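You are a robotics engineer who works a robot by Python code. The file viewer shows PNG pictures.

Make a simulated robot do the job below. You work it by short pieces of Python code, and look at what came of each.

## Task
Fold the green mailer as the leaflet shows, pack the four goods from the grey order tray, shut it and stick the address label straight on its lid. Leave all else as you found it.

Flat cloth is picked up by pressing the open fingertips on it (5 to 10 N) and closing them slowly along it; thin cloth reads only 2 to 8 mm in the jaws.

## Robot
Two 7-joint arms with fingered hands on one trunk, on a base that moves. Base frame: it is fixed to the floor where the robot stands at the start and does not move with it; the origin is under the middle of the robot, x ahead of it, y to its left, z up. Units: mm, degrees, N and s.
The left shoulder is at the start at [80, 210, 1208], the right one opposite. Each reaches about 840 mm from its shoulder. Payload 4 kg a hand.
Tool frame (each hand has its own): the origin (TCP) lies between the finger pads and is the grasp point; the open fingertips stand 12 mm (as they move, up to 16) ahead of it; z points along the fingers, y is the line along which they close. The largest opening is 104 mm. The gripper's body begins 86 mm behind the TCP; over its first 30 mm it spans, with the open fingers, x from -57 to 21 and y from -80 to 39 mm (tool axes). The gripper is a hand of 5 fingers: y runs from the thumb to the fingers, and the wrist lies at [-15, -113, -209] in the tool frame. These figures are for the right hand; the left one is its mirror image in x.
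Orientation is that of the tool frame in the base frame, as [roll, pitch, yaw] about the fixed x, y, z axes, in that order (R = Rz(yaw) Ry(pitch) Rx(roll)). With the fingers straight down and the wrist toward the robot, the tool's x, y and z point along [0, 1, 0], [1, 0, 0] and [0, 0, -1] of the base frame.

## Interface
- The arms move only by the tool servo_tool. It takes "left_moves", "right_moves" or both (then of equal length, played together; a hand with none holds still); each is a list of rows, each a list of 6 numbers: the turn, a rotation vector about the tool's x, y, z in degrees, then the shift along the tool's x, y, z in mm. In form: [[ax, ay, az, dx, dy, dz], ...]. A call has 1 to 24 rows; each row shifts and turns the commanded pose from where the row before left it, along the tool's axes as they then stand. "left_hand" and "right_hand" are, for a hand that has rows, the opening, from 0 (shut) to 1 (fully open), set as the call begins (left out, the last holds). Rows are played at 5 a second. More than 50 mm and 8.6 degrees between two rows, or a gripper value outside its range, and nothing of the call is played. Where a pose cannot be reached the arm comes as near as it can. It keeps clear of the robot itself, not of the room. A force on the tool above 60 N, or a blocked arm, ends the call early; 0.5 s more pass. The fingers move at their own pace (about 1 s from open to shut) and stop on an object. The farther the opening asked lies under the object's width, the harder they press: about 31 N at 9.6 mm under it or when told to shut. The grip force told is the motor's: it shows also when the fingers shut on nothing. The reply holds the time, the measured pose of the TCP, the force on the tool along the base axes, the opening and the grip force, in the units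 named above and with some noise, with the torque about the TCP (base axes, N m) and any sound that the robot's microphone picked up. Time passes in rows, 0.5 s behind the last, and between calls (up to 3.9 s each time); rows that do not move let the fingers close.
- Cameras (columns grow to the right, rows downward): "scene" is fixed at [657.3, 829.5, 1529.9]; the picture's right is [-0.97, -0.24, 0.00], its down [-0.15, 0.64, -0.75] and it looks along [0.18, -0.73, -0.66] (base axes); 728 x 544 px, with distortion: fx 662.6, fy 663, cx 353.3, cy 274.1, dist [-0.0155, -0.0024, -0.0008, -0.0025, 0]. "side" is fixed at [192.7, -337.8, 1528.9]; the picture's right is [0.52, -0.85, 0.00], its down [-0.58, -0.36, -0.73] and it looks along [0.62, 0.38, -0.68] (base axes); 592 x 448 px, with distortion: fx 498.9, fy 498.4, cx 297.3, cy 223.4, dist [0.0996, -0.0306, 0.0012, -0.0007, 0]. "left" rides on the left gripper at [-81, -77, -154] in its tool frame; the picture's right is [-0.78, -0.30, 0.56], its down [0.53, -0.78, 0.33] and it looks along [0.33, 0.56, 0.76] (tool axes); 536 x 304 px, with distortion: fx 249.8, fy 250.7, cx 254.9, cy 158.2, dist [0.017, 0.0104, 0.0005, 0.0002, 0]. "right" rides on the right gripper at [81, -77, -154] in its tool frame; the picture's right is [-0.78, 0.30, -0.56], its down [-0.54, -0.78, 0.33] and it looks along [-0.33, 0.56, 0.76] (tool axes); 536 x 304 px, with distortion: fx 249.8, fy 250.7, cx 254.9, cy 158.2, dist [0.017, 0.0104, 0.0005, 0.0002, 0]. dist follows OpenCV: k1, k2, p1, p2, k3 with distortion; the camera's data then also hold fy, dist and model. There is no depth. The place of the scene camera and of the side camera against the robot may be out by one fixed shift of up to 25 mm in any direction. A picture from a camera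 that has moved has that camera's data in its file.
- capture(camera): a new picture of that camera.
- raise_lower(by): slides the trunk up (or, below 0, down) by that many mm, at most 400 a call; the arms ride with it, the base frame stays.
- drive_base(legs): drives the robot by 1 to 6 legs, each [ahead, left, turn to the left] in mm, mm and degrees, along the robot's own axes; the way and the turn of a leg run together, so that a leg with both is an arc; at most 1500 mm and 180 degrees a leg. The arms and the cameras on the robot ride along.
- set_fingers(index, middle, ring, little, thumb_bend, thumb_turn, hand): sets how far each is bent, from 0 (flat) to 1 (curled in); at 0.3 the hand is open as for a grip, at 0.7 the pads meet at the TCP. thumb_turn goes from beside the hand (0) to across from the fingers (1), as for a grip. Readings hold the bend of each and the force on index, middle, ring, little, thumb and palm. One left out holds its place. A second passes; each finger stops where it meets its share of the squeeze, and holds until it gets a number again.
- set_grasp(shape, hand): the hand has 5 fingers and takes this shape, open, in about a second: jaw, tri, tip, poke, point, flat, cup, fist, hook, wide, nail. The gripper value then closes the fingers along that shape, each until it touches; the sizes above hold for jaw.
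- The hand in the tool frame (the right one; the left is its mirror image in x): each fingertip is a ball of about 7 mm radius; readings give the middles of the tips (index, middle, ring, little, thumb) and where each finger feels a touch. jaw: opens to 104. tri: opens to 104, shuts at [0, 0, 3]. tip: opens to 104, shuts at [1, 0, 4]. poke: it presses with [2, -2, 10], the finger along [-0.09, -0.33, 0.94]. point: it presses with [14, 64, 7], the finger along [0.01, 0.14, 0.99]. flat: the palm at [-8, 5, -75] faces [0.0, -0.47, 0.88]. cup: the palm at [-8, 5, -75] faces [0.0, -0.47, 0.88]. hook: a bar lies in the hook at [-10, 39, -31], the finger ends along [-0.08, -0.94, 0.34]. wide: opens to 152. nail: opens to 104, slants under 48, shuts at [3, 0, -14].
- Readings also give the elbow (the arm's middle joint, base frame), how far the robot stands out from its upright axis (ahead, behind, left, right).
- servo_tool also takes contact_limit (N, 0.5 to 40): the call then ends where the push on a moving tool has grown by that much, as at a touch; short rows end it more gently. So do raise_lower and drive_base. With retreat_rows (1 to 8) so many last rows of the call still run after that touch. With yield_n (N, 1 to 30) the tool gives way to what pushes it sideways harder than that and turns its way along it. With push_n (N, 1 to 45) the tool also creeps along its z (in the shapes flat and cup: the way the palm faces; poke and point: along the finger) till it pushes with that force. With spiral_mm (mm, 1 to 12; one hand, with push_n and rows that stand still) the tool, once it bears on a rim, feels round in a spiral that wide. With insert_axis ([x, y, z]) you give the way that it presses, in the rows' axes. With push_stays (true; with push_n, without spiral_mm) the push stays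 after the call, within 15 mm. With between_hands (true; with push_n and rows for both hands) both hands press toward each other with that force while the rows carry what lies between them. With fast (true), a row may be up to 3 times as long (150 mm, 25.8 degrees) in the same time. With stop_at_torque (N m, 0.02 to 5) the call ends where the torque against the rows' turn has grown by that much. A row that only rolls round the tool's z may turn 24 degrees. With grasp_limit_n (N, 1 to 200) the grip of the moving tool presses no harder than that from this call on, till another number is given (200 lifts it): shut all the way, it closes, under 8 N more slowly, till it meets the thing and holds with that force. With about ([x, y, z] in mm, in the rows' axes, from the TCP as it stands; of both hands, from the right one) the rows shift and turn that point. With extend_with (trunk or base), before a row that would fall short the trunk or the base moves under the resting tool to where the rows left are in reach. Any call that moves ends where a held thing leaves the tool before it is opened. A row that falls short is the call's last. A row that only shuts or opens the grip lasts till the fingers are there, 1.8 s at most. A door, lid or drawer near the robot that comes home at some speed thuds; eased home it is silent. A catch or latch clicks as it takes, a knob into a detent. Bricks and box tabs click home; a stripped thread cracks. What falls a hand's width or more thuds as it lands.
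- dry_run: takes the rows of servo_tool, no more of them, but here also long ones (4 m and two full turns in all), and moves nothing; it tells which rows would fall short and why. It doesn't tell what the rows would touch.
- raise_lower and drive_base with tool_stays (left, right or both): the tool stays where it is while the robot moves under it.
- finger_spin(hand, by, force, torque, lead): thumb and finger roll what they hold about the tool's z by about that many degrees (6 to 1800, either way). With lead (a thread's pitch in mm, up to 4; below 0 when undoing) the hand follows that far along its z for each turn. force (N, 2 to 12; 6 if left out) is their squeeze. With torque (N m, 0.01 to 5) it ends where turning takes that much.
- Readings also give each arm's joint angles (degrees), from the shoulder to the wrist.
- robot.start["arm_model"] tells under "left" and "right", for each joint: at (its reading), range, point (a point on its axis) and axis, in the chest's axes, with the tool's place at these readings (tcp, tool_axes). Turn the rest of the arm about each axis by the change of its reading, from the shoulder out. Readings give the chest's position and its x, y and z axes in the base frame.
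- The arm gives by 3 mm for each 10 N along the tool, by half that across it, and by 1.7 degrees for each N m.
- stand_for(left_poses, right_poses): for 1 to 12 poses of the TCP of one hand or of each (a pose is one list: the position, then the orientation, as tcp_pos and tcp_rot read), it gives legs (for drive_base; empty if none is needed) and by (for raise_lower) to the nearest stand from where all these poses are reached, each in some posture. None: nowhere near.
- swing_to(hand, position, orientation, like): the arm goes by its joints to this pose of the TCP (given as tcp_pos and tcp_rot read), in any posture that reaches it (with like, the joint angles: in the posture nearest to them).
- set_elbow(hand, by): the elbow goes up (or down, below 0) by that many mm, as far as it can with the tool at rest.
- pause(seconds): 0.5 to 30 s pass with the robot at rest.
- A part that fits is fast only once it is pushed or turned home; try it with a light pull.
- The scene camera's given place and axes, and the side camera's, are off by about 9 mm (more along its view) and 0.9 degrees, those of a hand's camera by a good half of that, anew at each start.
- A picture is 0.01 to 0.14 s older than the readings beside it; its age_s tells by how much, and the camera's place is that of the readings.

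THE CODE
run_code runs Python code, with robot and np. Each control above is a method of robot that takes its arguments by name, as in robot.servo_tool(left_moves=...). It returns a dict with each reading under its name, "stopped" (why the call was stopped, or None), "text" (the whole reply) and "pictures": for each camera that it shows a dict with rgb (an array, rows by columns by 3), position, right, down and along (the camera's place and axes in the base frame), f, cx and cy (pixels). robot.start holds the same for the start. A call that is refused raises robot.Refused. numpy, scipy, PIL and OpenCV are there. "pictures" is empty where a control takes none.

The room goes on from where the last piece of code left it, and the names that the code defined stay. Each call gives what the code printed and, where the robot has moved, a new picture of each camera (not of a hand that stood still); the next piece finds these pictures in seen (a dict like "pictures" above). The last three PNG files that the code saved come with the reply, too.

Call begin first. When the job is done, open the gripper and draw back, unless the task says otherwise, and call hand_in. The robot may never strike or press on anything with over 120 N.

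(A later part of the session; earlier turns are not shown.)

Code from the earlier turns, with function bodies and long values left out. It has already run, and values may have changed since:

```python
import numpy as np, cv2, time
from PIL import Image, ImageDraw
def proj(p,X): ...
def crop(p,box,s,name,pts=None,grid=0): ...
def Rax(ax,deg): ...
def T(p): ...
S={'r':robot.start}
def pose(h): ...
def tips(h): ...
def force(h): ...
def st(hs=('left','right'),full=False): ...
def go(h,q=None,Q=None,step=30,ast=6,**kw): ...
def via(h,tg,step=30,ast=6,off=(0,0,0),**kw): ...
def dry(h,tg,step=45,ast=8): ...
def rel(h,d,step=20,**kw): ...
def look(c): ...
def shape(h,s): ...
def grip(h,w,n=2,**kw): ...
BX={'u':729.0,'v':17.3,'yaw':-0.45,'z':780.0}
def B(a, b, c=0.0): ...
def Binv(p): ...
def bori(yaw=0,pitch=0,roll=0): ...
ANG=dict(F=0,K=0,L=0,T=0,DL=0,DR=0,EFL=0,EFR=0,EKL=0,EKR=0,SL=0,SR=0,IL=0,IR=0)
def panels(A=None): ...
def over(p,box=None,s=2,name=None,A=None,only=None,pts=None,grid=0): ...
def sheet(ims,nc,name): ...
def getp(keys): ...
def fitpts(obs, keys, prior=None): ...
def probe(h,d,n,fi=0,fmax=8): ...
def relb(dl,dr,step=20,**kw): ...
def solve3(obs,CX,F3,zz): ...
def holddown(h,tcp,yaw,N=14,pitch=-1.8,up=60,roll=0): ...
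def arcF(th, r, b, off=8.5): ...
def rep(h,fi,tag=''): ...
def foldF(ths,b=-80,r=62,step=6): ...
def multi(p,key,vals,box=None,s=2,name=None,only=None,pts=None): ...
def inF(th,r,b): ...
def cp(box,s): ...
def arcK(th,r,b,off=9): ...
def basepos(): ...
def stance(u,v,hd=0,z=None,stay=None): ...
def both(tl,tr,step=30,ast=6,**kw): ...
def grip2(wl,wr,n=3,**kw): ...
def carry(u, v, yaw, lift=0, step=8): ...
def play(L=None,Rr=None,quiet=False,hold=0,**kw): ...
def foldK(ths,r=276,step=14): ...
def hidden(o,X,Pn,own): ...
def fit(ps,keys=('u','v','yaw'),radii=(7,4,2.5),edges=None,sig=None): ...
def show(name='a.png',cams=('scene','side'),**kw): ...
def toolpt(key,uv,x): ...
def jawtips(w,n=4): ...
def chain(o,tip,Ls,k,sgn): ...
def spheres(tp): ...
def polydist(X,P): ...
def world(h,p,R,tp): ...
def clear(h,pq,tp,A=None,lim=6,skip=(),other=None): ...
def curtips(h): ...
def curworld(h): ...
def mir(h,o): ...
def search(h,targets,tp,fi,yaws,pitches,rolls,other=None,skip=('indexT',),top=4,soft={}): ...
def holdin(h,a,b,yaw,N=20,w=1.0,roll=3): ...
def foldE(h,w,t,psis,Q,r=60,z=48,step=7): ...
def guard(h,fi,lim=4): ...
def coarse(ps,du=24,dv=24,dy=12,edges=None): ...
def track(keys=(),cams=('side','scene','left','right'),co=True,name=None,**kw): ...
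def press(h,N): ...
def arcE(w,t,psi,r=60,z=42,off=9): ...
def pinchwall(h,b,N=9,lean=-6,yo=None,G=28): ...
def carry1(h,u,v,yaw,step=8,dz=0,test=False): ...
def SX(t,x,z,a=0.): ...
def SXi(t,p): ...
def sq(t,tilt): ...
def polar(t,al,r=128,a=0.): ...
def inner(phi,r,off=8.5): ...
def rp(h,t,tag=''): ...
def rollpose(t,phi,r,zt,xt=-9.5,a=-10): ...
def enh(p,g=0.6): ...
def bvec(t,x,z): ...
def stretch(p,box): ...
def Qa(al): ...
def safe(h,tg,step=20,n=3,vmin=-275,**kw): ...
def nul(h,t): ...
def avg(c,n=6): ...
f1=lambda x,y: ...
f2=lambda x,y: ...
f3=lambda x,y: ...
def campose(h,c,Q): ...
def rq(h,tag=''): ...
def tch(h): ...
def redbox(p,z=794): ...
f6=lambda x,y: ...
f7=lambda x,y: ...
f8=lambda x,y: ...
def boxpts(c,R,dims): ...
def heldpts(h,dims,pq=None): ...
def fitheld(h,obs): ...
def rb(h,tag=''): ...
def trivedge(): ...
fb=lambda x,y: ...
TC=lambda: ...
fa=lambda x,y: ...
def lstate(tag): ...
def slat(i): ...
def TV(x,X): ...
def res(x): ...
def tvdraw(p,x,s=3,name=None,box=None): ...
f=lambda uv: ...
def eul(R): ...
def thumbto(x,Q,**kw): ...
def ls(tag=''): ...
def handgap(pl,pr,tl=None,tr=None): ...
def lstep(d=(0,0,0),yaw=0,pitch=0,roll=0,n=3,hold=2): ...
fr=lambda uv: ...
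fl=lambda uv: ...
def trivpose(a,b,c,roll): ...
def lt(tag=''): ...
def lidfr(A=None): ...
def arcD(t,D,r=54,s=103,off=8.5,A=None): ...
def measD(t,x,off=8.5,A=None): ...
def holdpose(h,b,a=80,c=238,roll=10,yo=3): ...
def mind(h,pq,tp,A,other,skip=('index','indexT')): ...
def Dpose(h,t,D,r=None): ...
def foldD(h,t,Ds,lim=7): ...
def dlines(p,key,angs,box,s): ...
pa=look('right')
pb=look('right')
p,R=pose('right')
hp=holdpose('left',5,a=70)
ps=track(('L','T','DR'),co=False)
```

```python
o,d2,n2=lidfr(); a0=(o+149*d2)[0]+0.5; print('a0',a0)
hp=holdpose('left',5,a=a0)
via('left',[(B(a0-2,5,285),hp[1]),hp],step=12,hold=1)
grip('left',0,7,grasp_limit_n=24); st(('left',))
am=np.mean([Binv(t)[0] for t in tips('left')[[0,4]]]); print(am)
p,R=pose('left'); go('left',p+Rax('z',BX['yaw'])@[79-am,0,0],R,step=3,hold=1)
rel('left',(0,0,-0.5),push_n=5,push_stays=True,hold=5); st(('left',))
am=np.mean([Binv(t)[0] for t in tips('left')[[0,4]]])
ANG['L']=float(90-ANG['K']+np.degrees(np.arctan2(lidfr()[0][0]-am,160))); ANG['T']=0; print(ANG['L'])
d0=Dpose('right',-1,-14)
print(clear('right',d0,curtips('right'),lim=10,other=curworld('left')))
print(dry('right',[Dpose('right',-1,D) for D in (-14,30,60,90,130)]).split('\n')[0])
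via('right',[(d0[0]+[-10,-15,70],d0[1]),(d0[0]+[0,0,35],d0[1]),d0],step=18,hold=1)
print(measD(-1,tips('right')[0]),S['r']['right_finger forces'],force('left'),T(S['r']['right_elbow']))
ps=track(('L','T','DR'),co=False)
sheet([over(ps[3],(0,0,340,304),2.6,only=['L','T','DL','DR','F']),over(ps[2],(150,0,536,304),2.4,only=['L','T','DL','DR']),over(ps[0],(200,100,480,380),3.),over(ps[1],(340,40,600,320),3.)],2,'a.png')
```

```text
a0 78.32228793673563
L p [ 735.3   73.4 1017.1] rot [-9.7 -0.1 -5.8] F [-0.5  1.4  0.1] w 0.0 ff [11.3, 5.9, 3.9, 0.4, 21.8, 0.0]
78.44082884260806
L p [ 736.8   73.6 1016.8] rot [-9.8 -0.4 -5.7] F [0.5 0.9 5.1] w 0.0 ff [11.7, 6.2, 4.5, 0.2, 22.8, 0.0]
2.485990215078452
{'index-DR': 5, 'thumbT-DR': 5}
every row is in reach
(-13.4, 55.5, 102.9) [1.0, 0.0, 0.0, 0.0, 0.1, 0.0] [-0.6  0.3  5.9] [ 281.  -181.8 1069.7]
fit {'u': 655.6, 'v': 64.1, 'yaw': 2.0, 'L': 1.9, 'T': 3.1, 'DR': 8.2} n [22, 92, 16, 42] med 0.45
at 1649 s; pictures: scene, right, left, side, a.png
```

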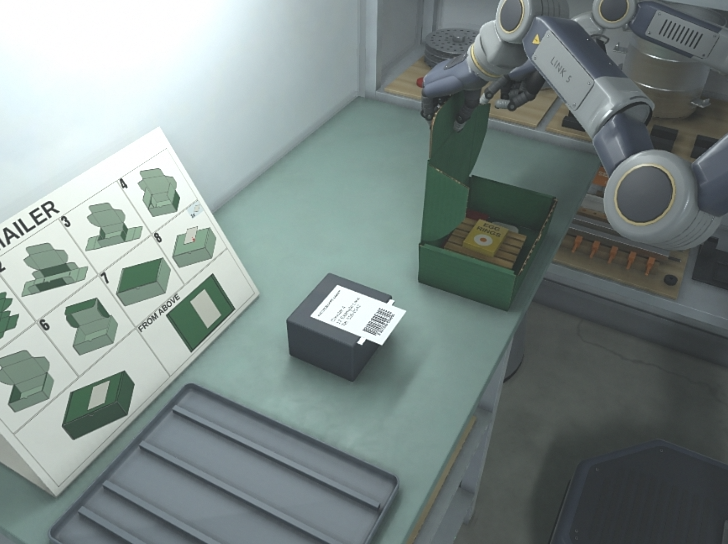

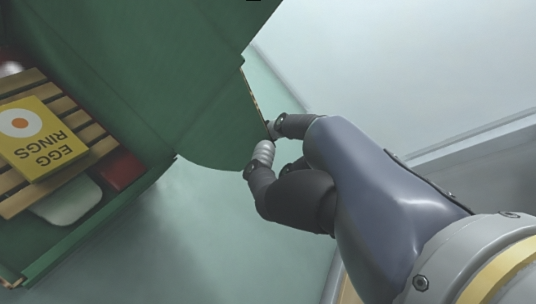

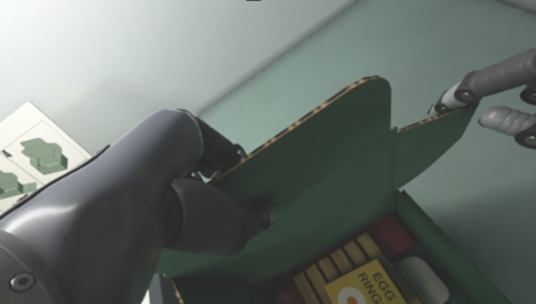

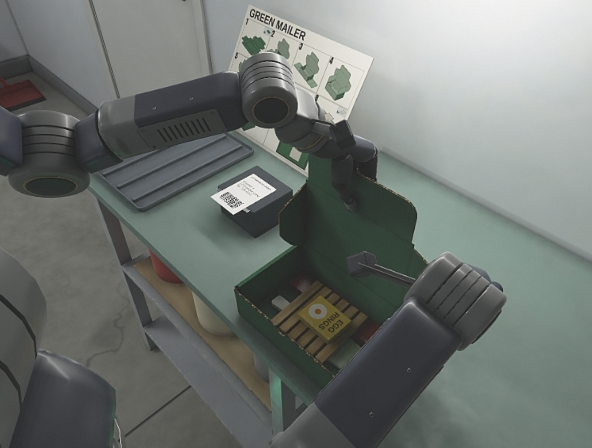

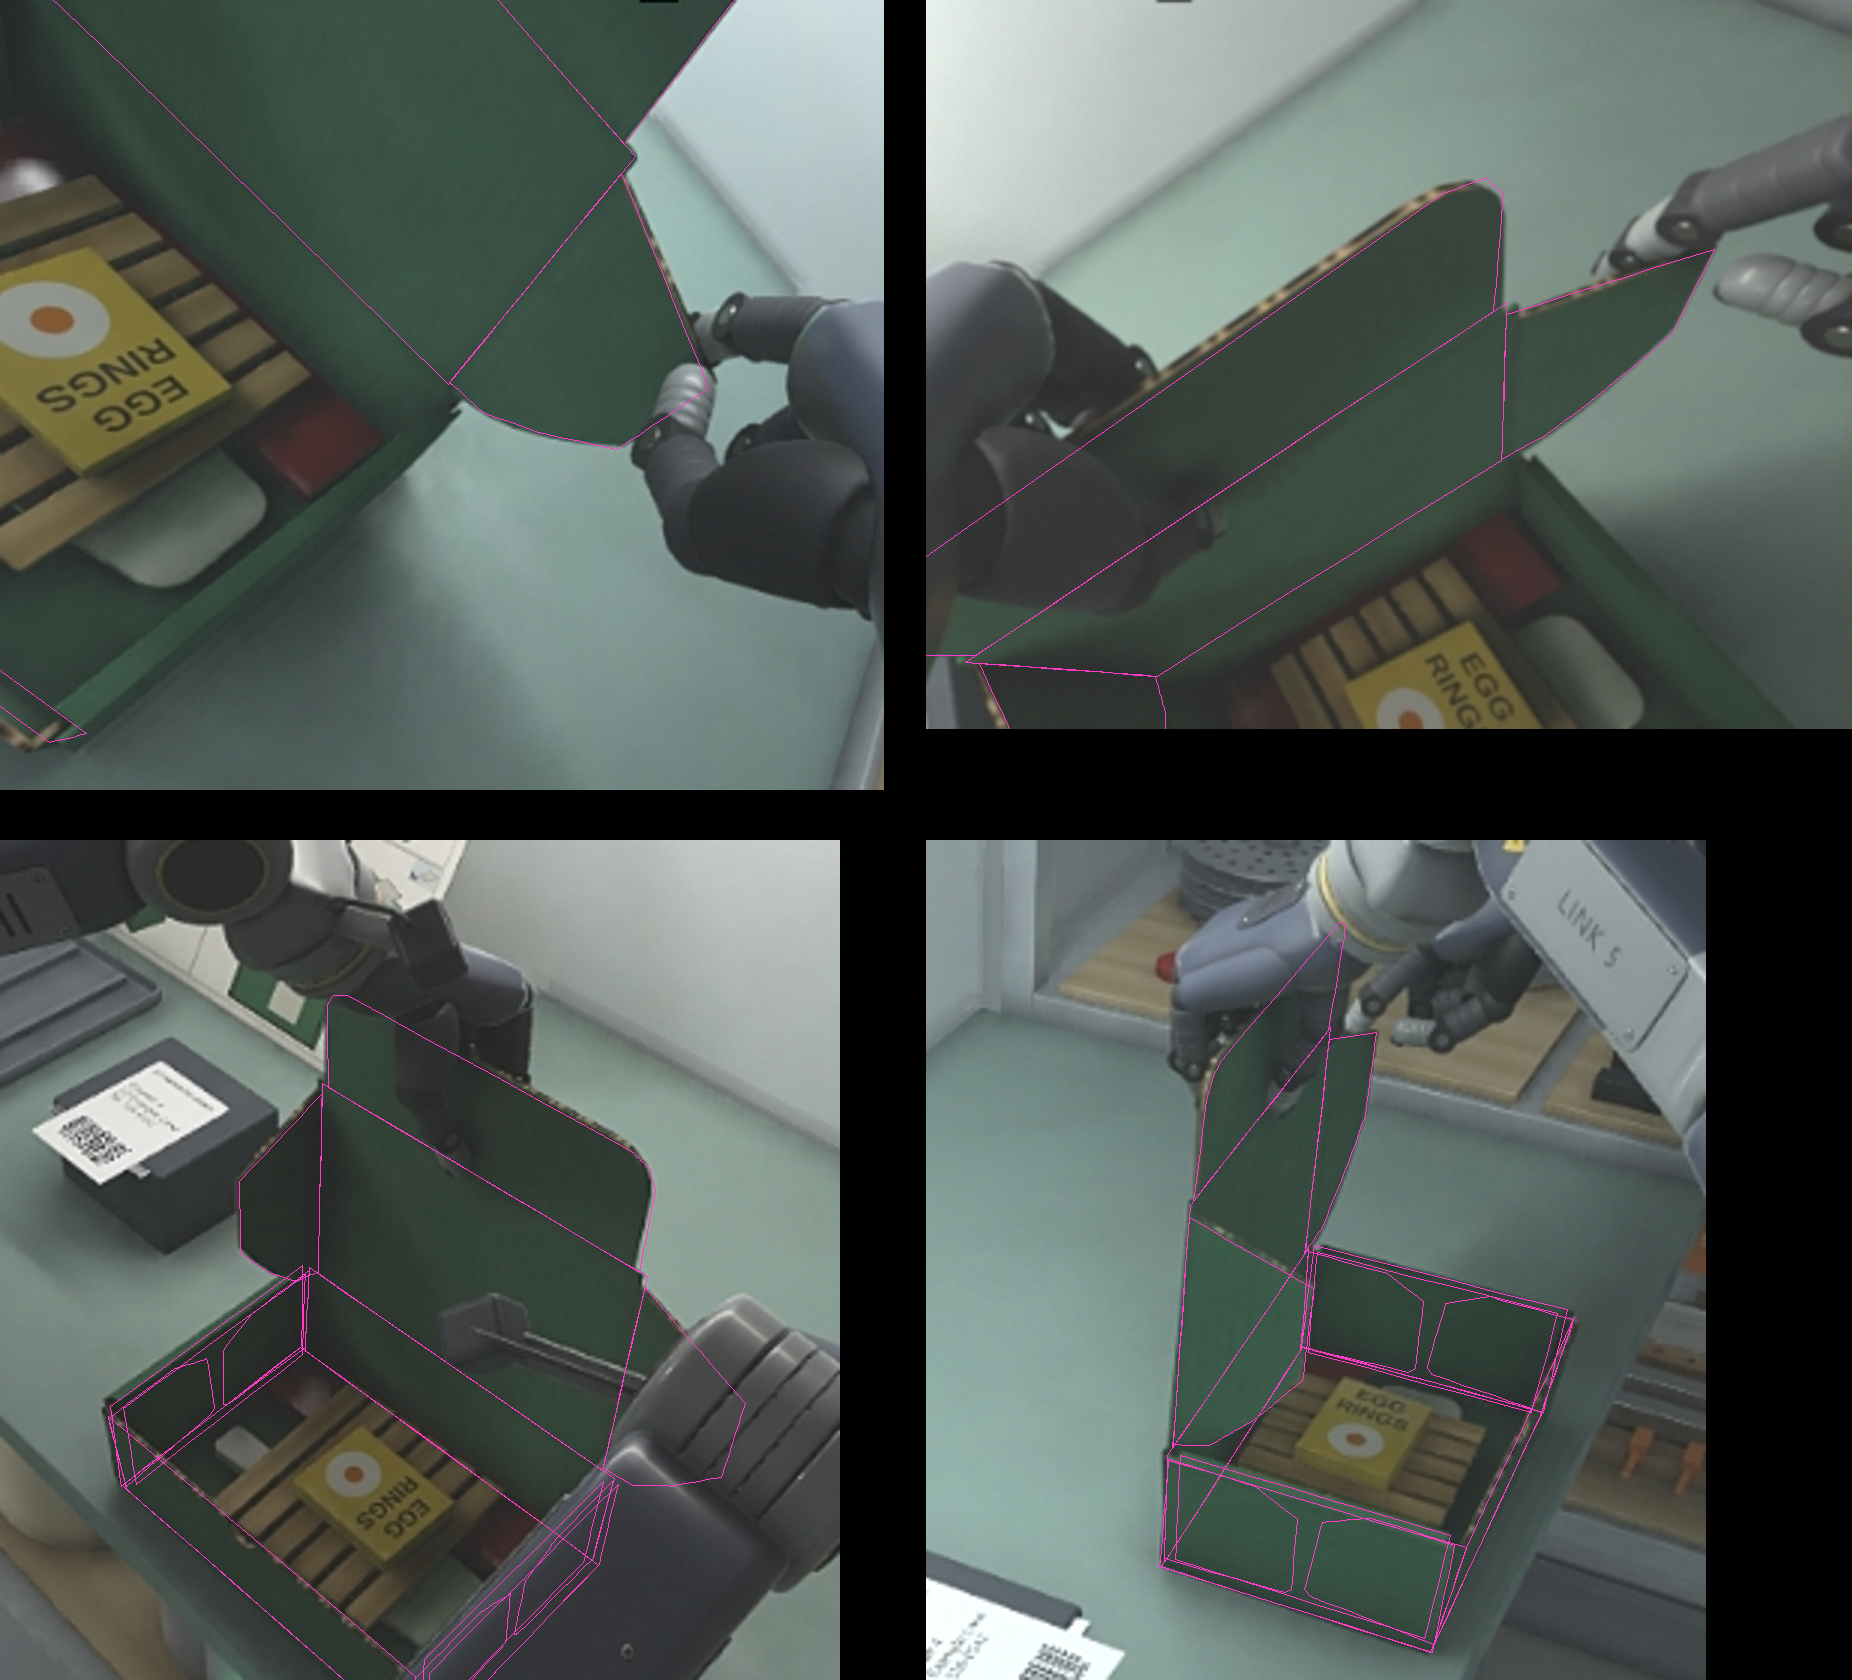

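```python
foldD('right',-1,(15,30,45,60,75,90,103,114))
ANG['DR']=115
ps=track(('L','T'),co=False)
pa=look('left')
foldD('right',-1,(100,84,66))
pb=look('left')
sheet([dlines(pa,'DR',range(90,141,10),(310,110,510,304),4.8),dlines(pb,'DR',range(60,111,10),(310,110,510,304),4.8)],2,'a.png')
```

```text
15 (13.6, 55.9, 104.6) [1.6, 0.0, 0.0, 0.1, 0.0, 0.0] [ 2.2 -0.9 -0.2] | hold [-1.2  1.3  5.1]
30 (30.1, 53.7, 104.2) [2.5, 0.0, 0.0, 0.1, 0.0, 0.0] [ 3.  -0.3  1.7] | hold [-3.  -0.5  4.5]
45 (43.3, 57.5, 100.9) [2.0, 0.0, 0.1, 0.0, 0.0, 0.0] [ 2.3 -0.4  0.5] | hold [-2.3  1.7  5.4]
60 (61.4, 54.8, 102.5) [2.0, 0.0, 0.0, 0.0, 0.0, 0.0] [ 1.  -1.3 -0.9] | hold [-0.6  0.5  3.6]
75 (73.8, 52.4, 105.0) [2.6, 0.0, 0.1, 0.0, 0.0, 0.0] [ 0.9 -2.7 -1.1] | hold [-0.5  0.8  4.5]
90 (92.5, 50.3, 104.9) [1.7, 0.0, 0.1, 0.0, 0.1, 0.1] [ 0.7 -2.   0.8] | hold [-1.   1.3  3.7]
103 (99.7, 55.8, 97.5) [1.7, 0.1, 0.0, 0.0, 0.0, 0.1] [-1.3 -1.8 -0.2] | hold [0.6 1.2 5. ]
114 (113.9, 50.2, 105.5) [1.9, 0.0, 0.0, 0.1, 0.1, 0.1] [-1.1 -1.4  0.1] | hold [1.1 2.2 4.1]
fit {'u': 657.7, 'v': 65.4, 'yaw': 1.7, 'L': 2.7, 'T': 1.7} n [35, 77, 8, 17] med 0.5
100 (103.4, 52.9, 102.5) [1.3, 0.1, 0.0, 0.0, 0.1, 0.0] [ 0.2 -1.8  0.4] | hold [0.1 1.4 5.2]
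84 (83.7, 50.6, 105.0) [0.1, 0.1, 0.0, 0.0, 0.0, 0.0] [-0.5 -0.5 -0.2] | hold [-0.9  1.2  4.8]
66 (67.1, 53.8, 101.8) [0.1, 0.0, 0.0, 0.0, 0.0, 0.0] [ 0.4  1.3 -0.6] | hold [-0.6  1.2  5.3]
at 1662 s; pictures: scene, right, side, a.png
```

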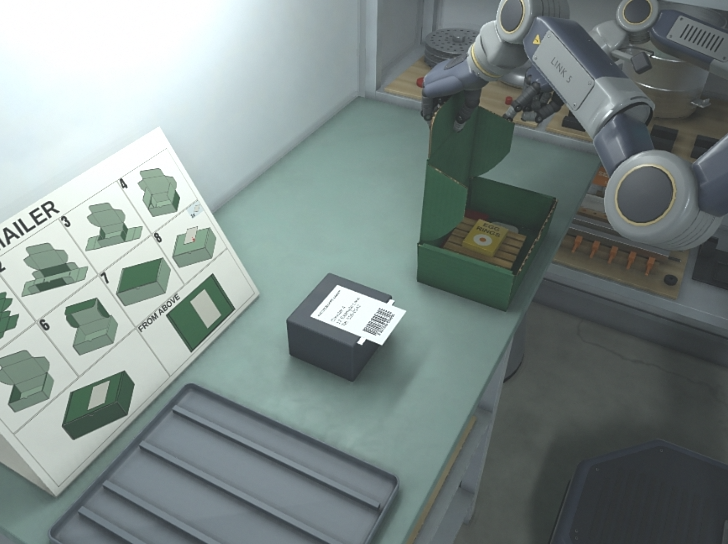

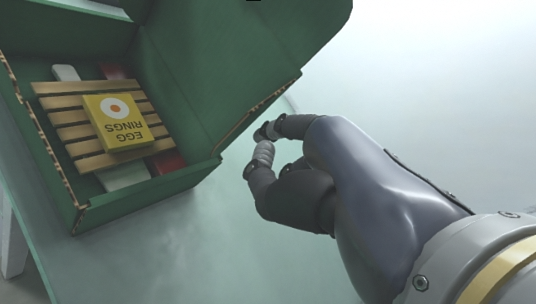

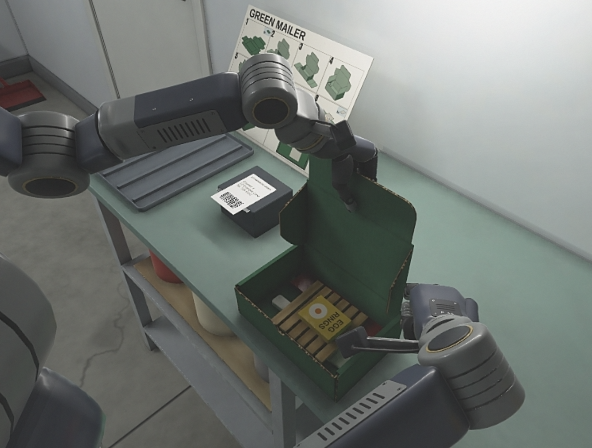

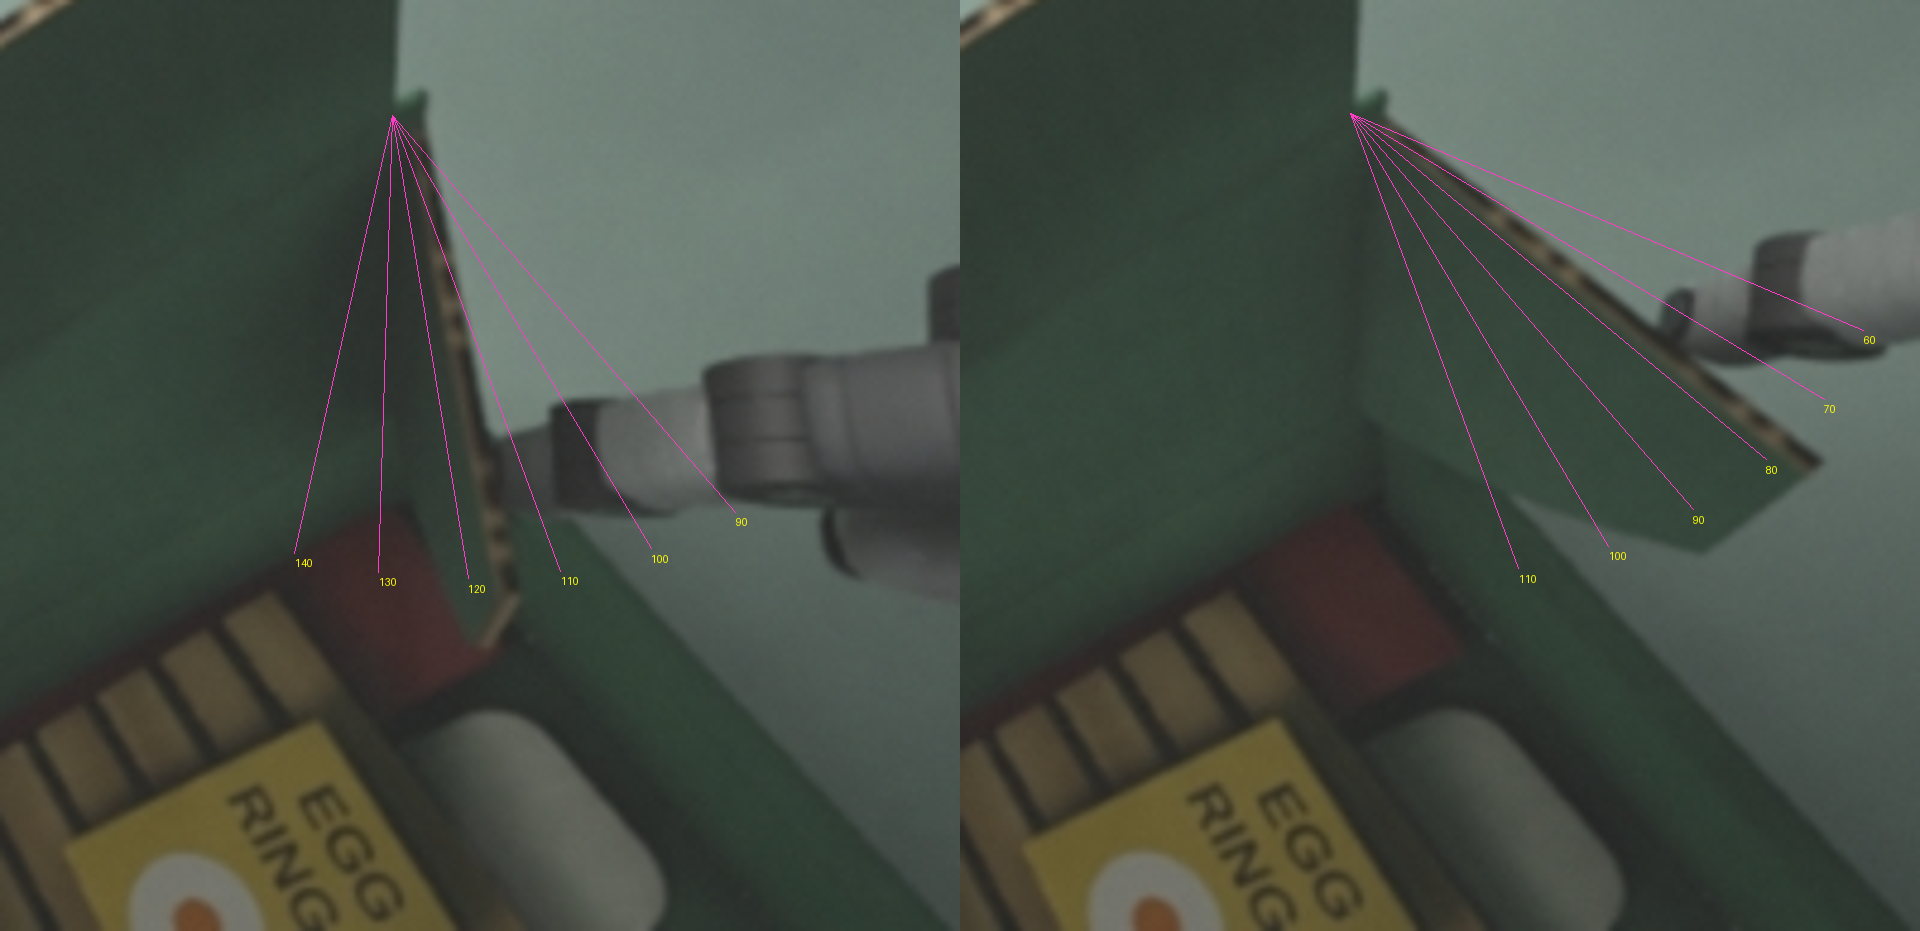

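```python
foldD('right',-1,(90,110,118,124.5))
pa=look('left')
foldD('right',-1,(108,90,72))
pb=look('left')
sheet([dlines(pa,'DR',range(90,141,10),(310,110,510,304),4.8),dlines(pb,'DR',range(60,111,10),(310,110,510,304),4.8)],2,'a.png')
```

```text
90 (88.3, 52.7, 101.8) [0.7, 0.0, 0.1, 0.1, 0.0, 0.0] [ 0.3 -1.3  0. ] | hold [-0.8  2.1  5.4]
110 (107.4, 52.0, 101.1) [1.4, 0.0, 0.1, 0.0, 0.0, 0.0] [ 0.1 -1.5 -0.5] | hold [-0.9  1.7  4.9]
118 (123.1, 51.5, 108.1) [1.7, 0.1, 0.0, 0.0, 0.0, 0.0] [-0.7 -1.3 -1.1] | hold [-0.5  1.4  4.8]
124.5 (119.9, 50.3, 100.1) [1.6, 0.0, 0.1, 0.1, 0.0, 0.0] [-1.6 -1.   1.5] | hold [0.7 1.3 5.1]
108 (112.5, 53.4, 103.6) [1.2, 0.1, 0.1, 0.0, 0.1, 0.0] [-0.6 -0.5 -0.3] | hold [-0.1  1.3  5.5]
90 (87.3, 53.2, 102.5) [0.0, 0.1, 0.0, 0.0, 0.0, 0.0] [ 0.6  0.3 -0.1] | hold [-0.8  1.2  5.5]
72 (70.7, 54.0, 103.9) [0.0, 0.0, 0.0, 0.0, 0.0, 0.0] [-0.4  0.4  0.2] | hold [0.1 0.2 5.8]
at 1671 s; pictures: scene, right, side, a.png
```

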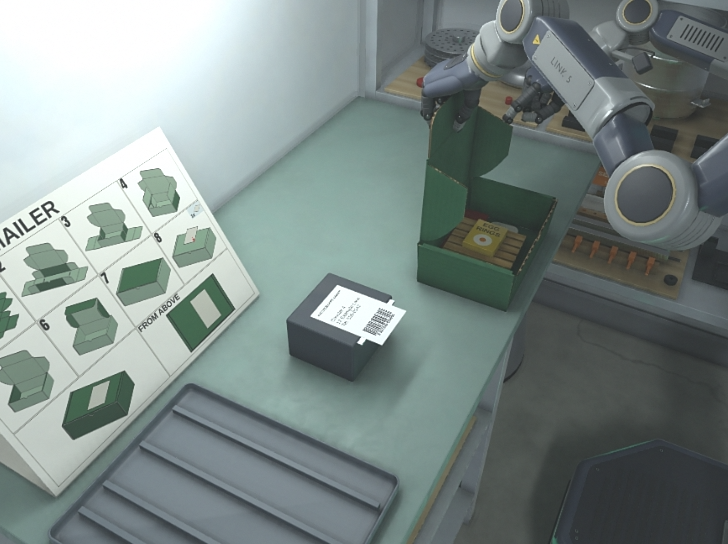

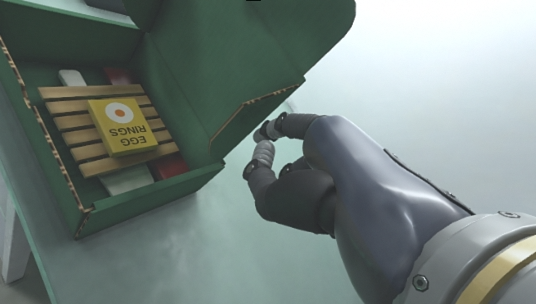

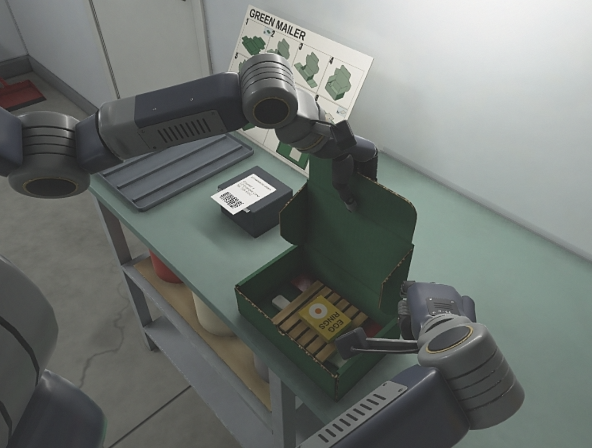

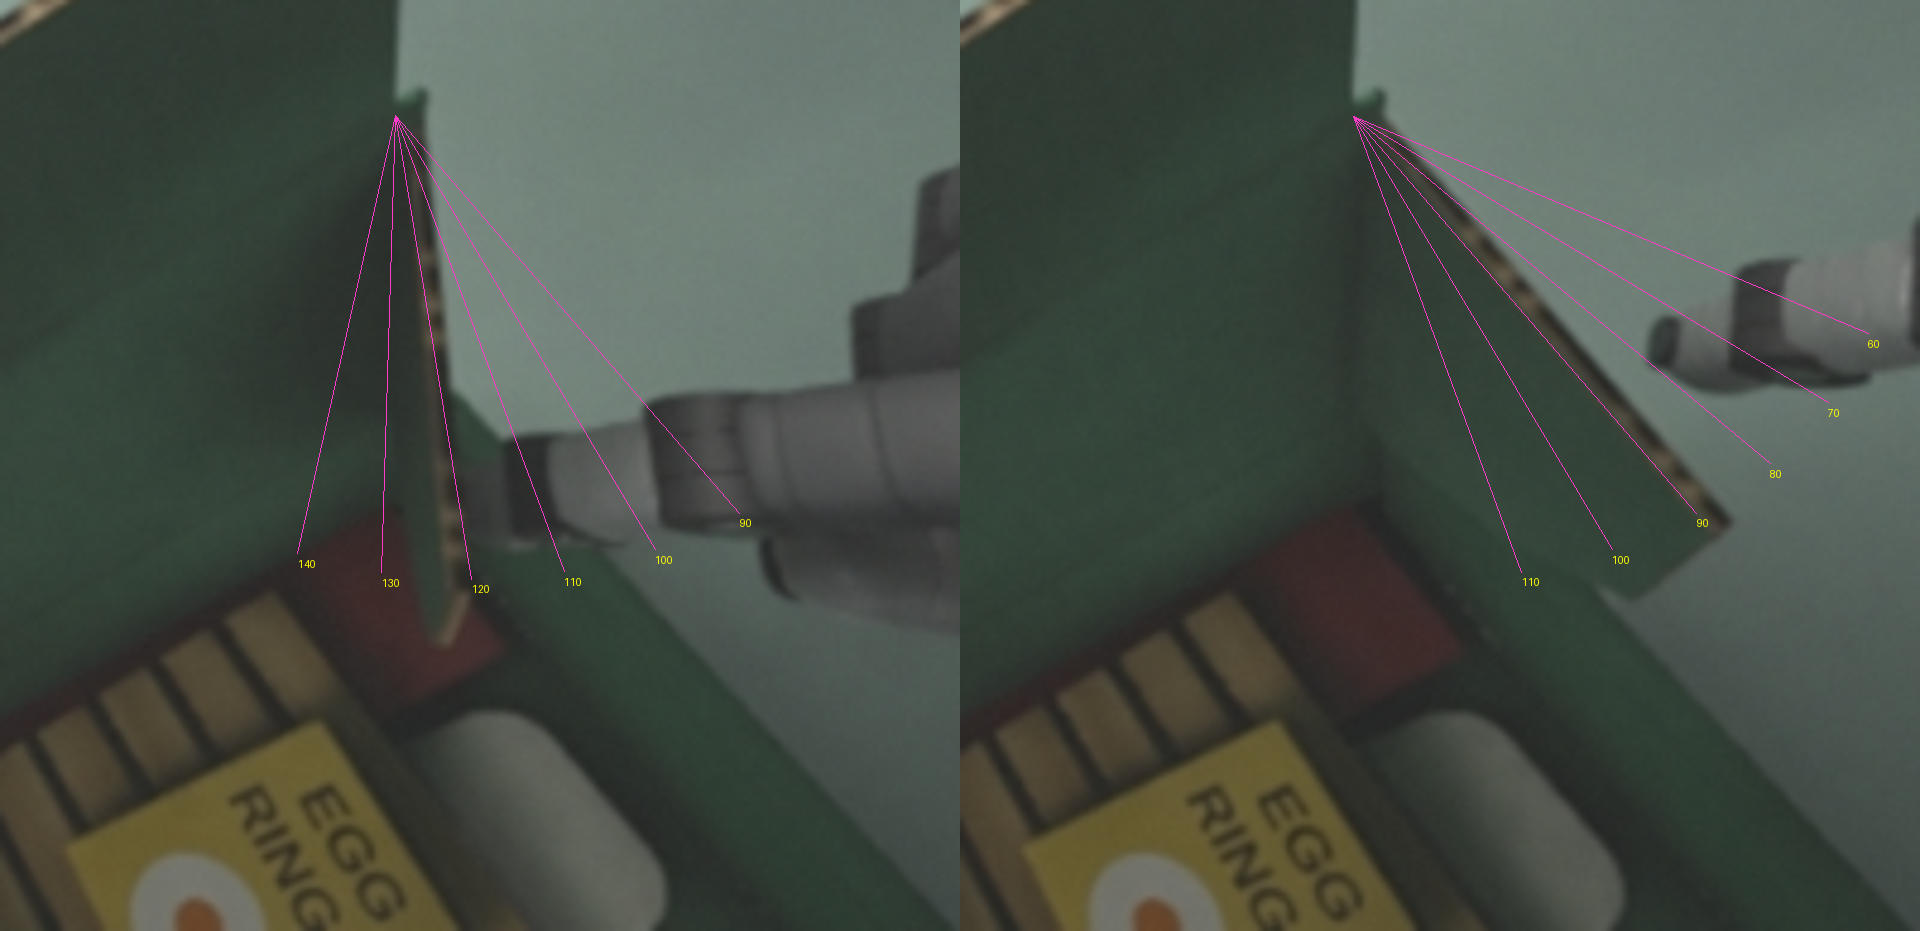

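```python
ANG['DR']=90.5
p,R=pose('right')
via('right',[(p+[-8,-22,12],R),(B(-60,-230,290),bori(25,-5,0))],step=22)
rel('left',(0,0,1.2),step=2,hold=1); grip('left',0.5,4)
p,R=pose('left')
via('left',[(p+[0,0,50],R),(p+[-5,0,90],R)],step=22)
shape('left','tri'); grip('left',0.4,3)
stance(basepos()[0],basepos()[1],hd=basepos()[2],z=1270,stay='both'); st()
ps=track(('L','T','DR','DL'),co=False)
code='''
def Tpt(Td,r,b,A=None):
    A={**ANG,**(A or {})}; o,d2,n2=lidfr(A); c,s=np.cos(np.radians(Td)),np.sin(np.radians(Td))
    return o+149*d2+r*(d2*c+n2*s)+[0,b,0]
def Tpose(h,Td,pit,b,r=54,A=None,yo=0):
    Q=bori(yo,pit,0); return B(*Tpt(Td,r,b,A))-Q@[0,0,3.5],Q
'''
open('h19.py','w').write(code); exec(code)
plan=[(0,0,-8),(6,6,-16),(18,6,-25),(32,4,-34),(48,3,-45),(65,2,-57),(82,2,-68),(98,2,-78)]
L0=90-ANG['K']
for Td,dl,pit in plan:
    A={'L':L0+dl,'T':Td}; pq=Tpose('left',Td,pit,4,A=A,yo=-2)
    print(Td,Binv(pq[0]),{k:v for k,v in clear('left',pq,jawtips(0.02,2),A=A,lim=20,other=curworld('right')).items() if not k.endswith('-T') or v<-1})
print(dry('left',[Tpose('left',Td,pit,4,A={'L':L0+dl},yo=-2) for Td,dl,pit in plan]).split('\n')[0])
sheet([over(ps[3],(0,0,340,304),2.6,only=['L','T','DL','DR','F']),over(ps[2],(150,0,536,304),2.4,only=['L','T','DL','DR']),over(ps[0],(200,100,480,380),3.),over(ps[1],(340,40,600,320),3.)],2,'a.png')
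```

```text
base [ 138.5   87.4    0.1 1274.3]
L p [ 729.2   72.8 1105.6] rot [-9.9 -0.2 -5.2] F [-0.5  0.9 -0.3] w 40.7 ff [0.1, 0.0, 0.0, 0.0, 0.1, 0.0]
R p [ 603.5 -166.7 1069.2] rot [-0.1 -5.2 26.8] F [ 0.5  0.2 -0.4] w 96.1 ff [0.0, 0.1, 0.0, 0.1, 0.1, 0.1]
fit {'u': 654.0, 'v': 66.6, 'yaw': 0.4, 'L': 2.9, 'T': 2.2, 'DR': 86.4, 'DL': 92.2} n [41, 82, 3, 70] med 0.45
0 [ 79.7   4.  280.9] {}
6 [ 52.4   4.  278.8] {}
18 [ 41.1   4.1 275.1] {}
32 [ 36.1   4.1 269.7] {}
48 [ 27.9   4.1 259.7] {}
65 [ 22.3   4.1 246.3] {}
82 [ 18.    4.1 230.3] {'thumb-T': -2}
98 [ 18.3   4.1 214.7] {'thumb-T': -3}
every row is in reach
at 1682 s; pictures: scene, right, left, side, a.png
```

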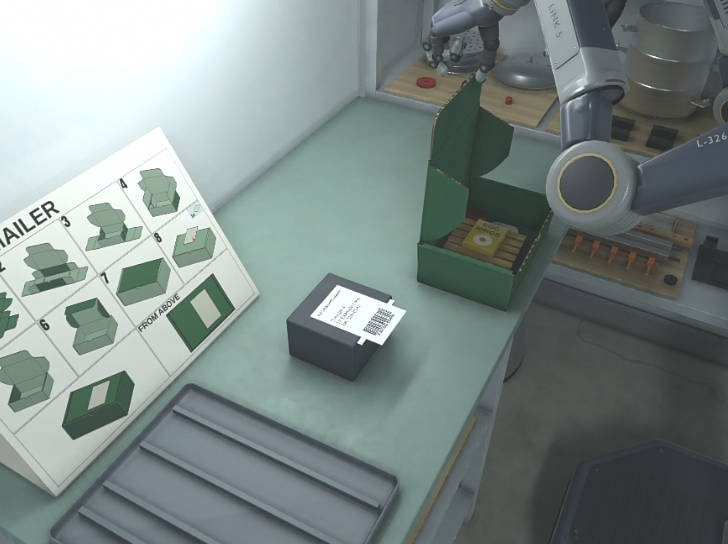

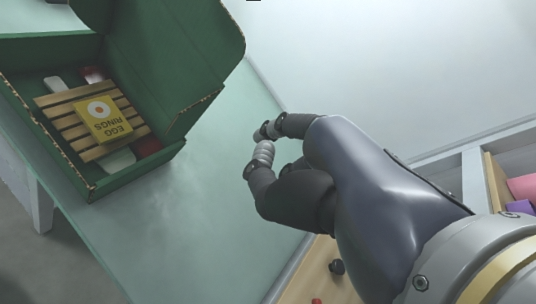

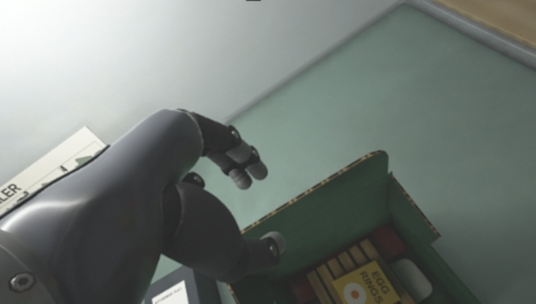

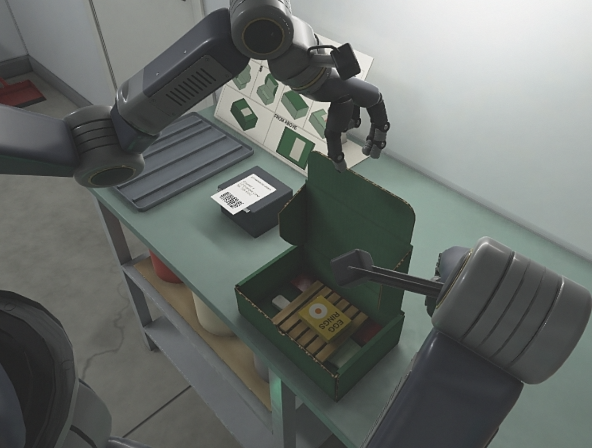

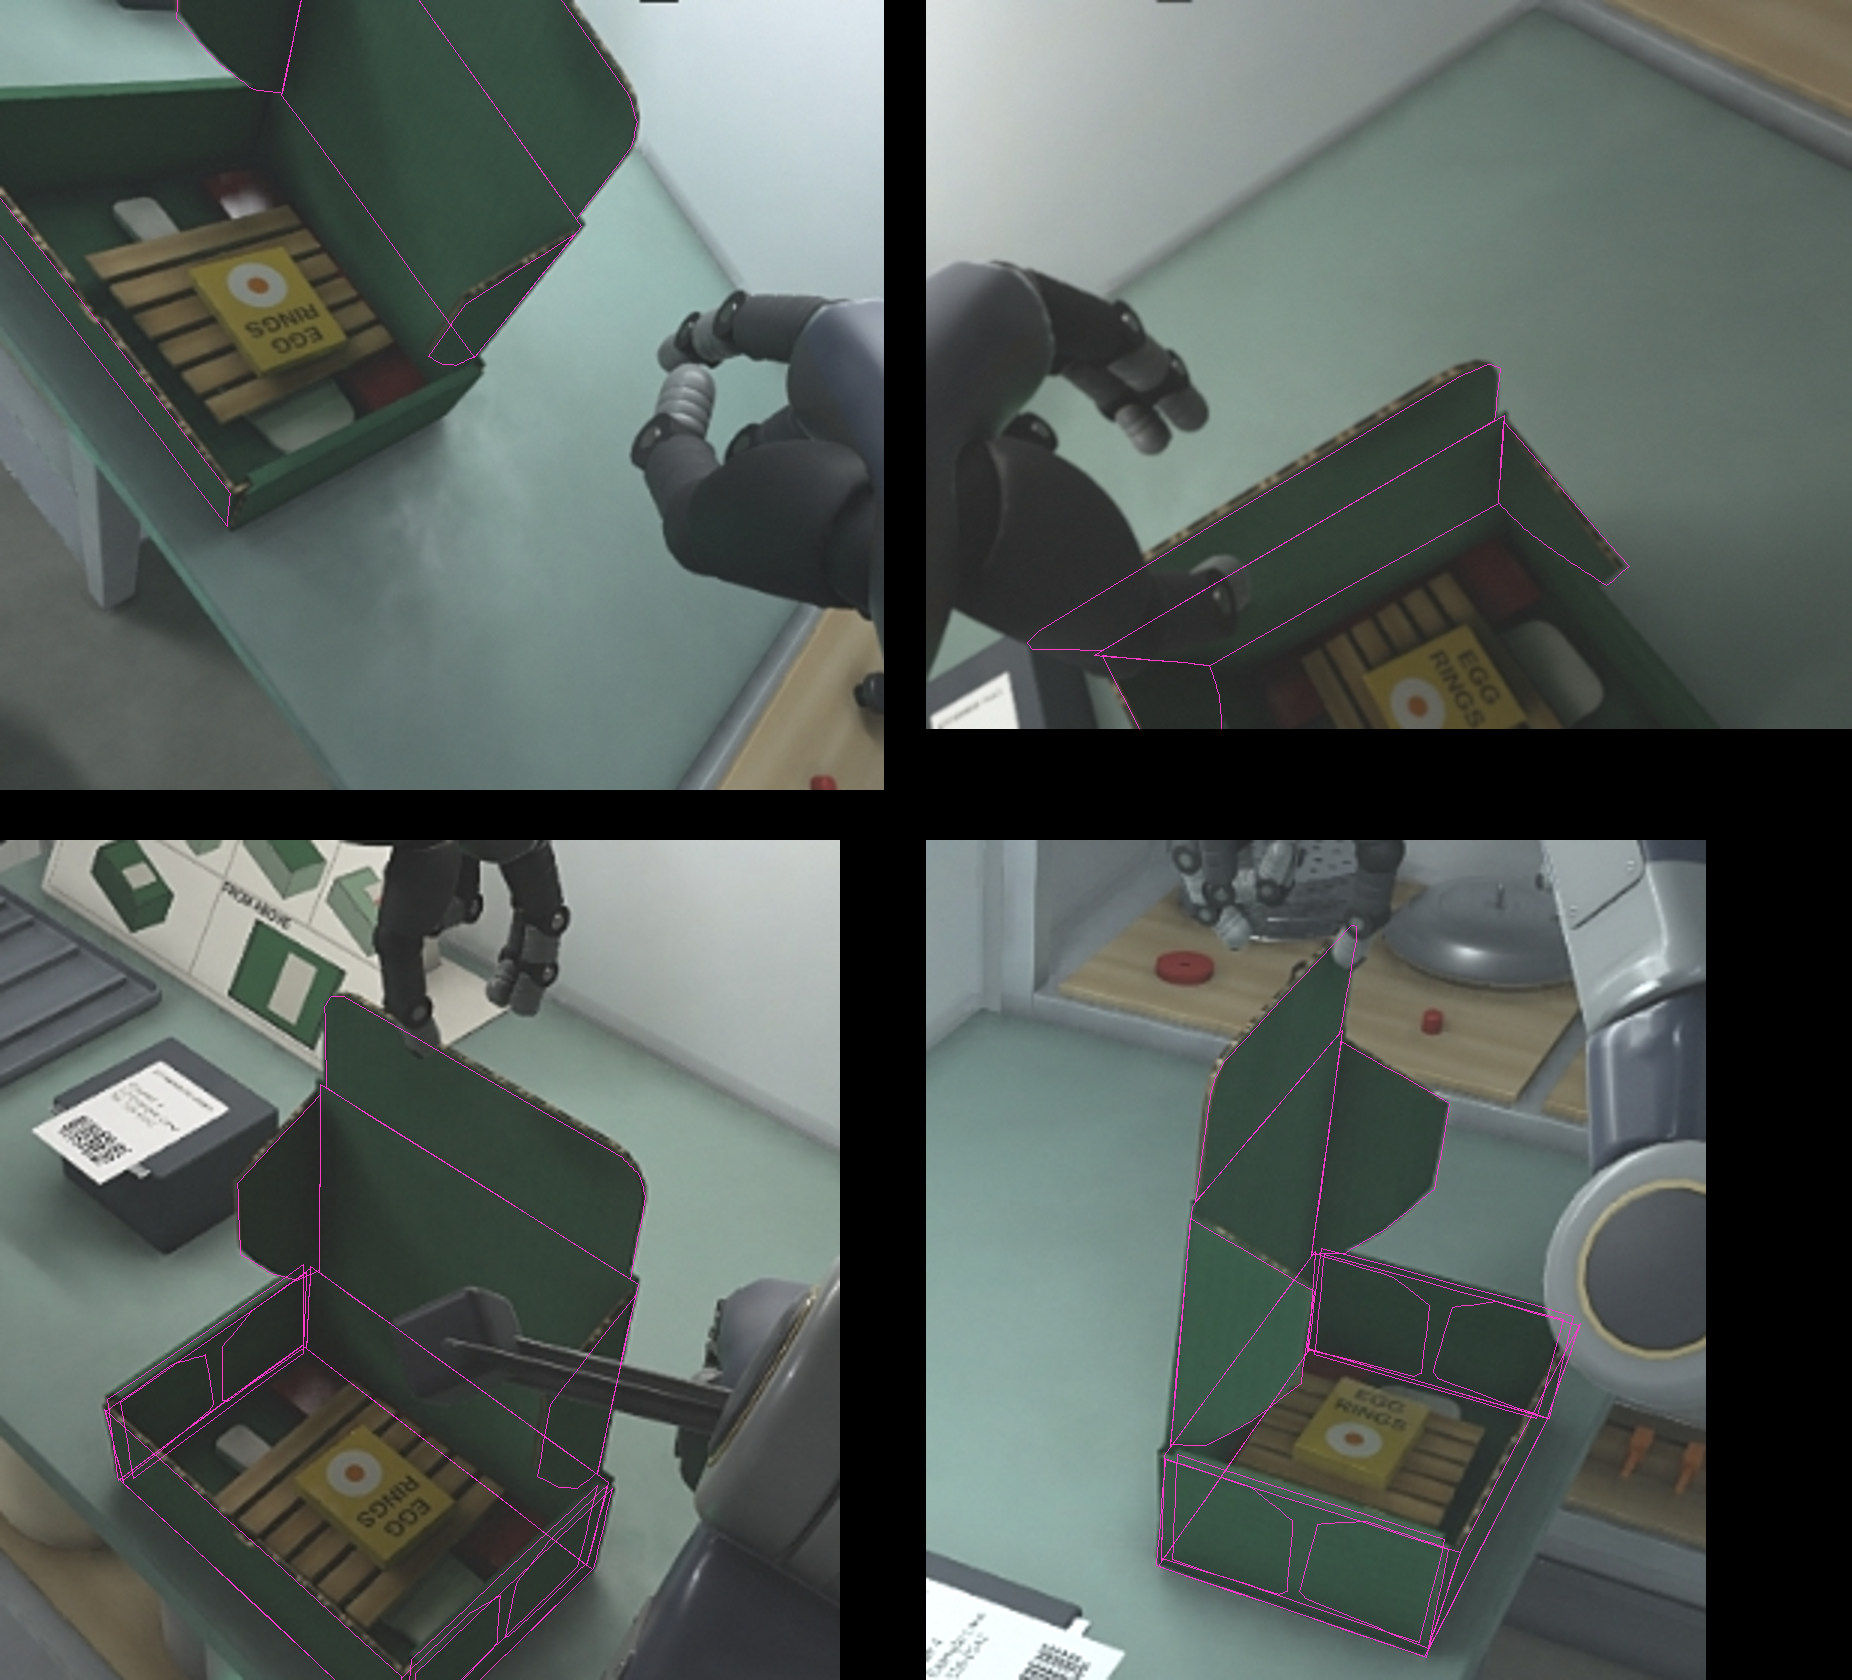

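```python
A0={'L':ANG['L'],'T':ANG['T']}
p0=Tpose('left',ANG['T'],-8,4,A=A0,yo=-2)
via('left',[(p0[0]+[0,0,35],p0[1]),p0],step=12,hold=1)
grip('left',0,6,grasp_limit_n=18); st(('left',))
tt=tips('left'); print([Binv(t) for t in tt[[0,1,4]]])
def tstep(Td,dl,pit):
    A={'L':L0+dl,'T':Td}
    via('left',[Tpose('left',Td,pit,4,A=A,yo=-2)],step=6,ast=3,hold=1); ANG.update(A)
    print(Td,'F',force('left'),S['r']['left_finger forces'],'w',S['r']['left_gripper_width'],Binv(tips('left')[[0,1,4]].T@[.25,.25,.5]))
    if np.linalg.norm(force('left'))>14: raise RuntimeError('force')
for x in plan[1:4]: tstep(*x)
P={c:look(c) for c in ['left','right','side','scene']}
sheet([over(P['right'],(0,0,340,304),2.6,only=['L','T','DL','DR','F']),over(P['left'],(150,0,536,304),2.4,only=['L','T','DL','DR']),over(P['side'],(200,100,480,380),3.),over(P['scene'],(340,40,600,320),3.)],2,'a.png')
```

```text
L p [ 730.8   72.1 1059. ] rot [-0.1 -7.6 -1.7] F [-0.5  0.4 -0.1] w 0.0 ff [10.5, 7.1, 0.0, 0.0, 17.8, 0.0]
[array([ 78.4,  -1.3, 275.3]), array([ 79.8,  12.6, 277.3]), array([ 67.2,   5.9, 274.7])]
6 F [0.8 0.9 0.1] [10.9, 7.3, 0.0, 0.0, 17.8, 0.1] w 0.0 [ 50.1   5.  275.9]
18 F [ 0.7  0.2 -0.1] [11.7, 7.0, 0.0, 0.1, 18.4, 0.0] w 0.0 [ 39.1   3.4 270.3]
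32 F [-1.  -1.2  3.7] [12.4, 6.8, 0.0, 0.0, 19.1, 0.0] w 0.0 [ 34.2   4.9 267.9]
at 1691 s; pictures: scene, left, side, a.png
```

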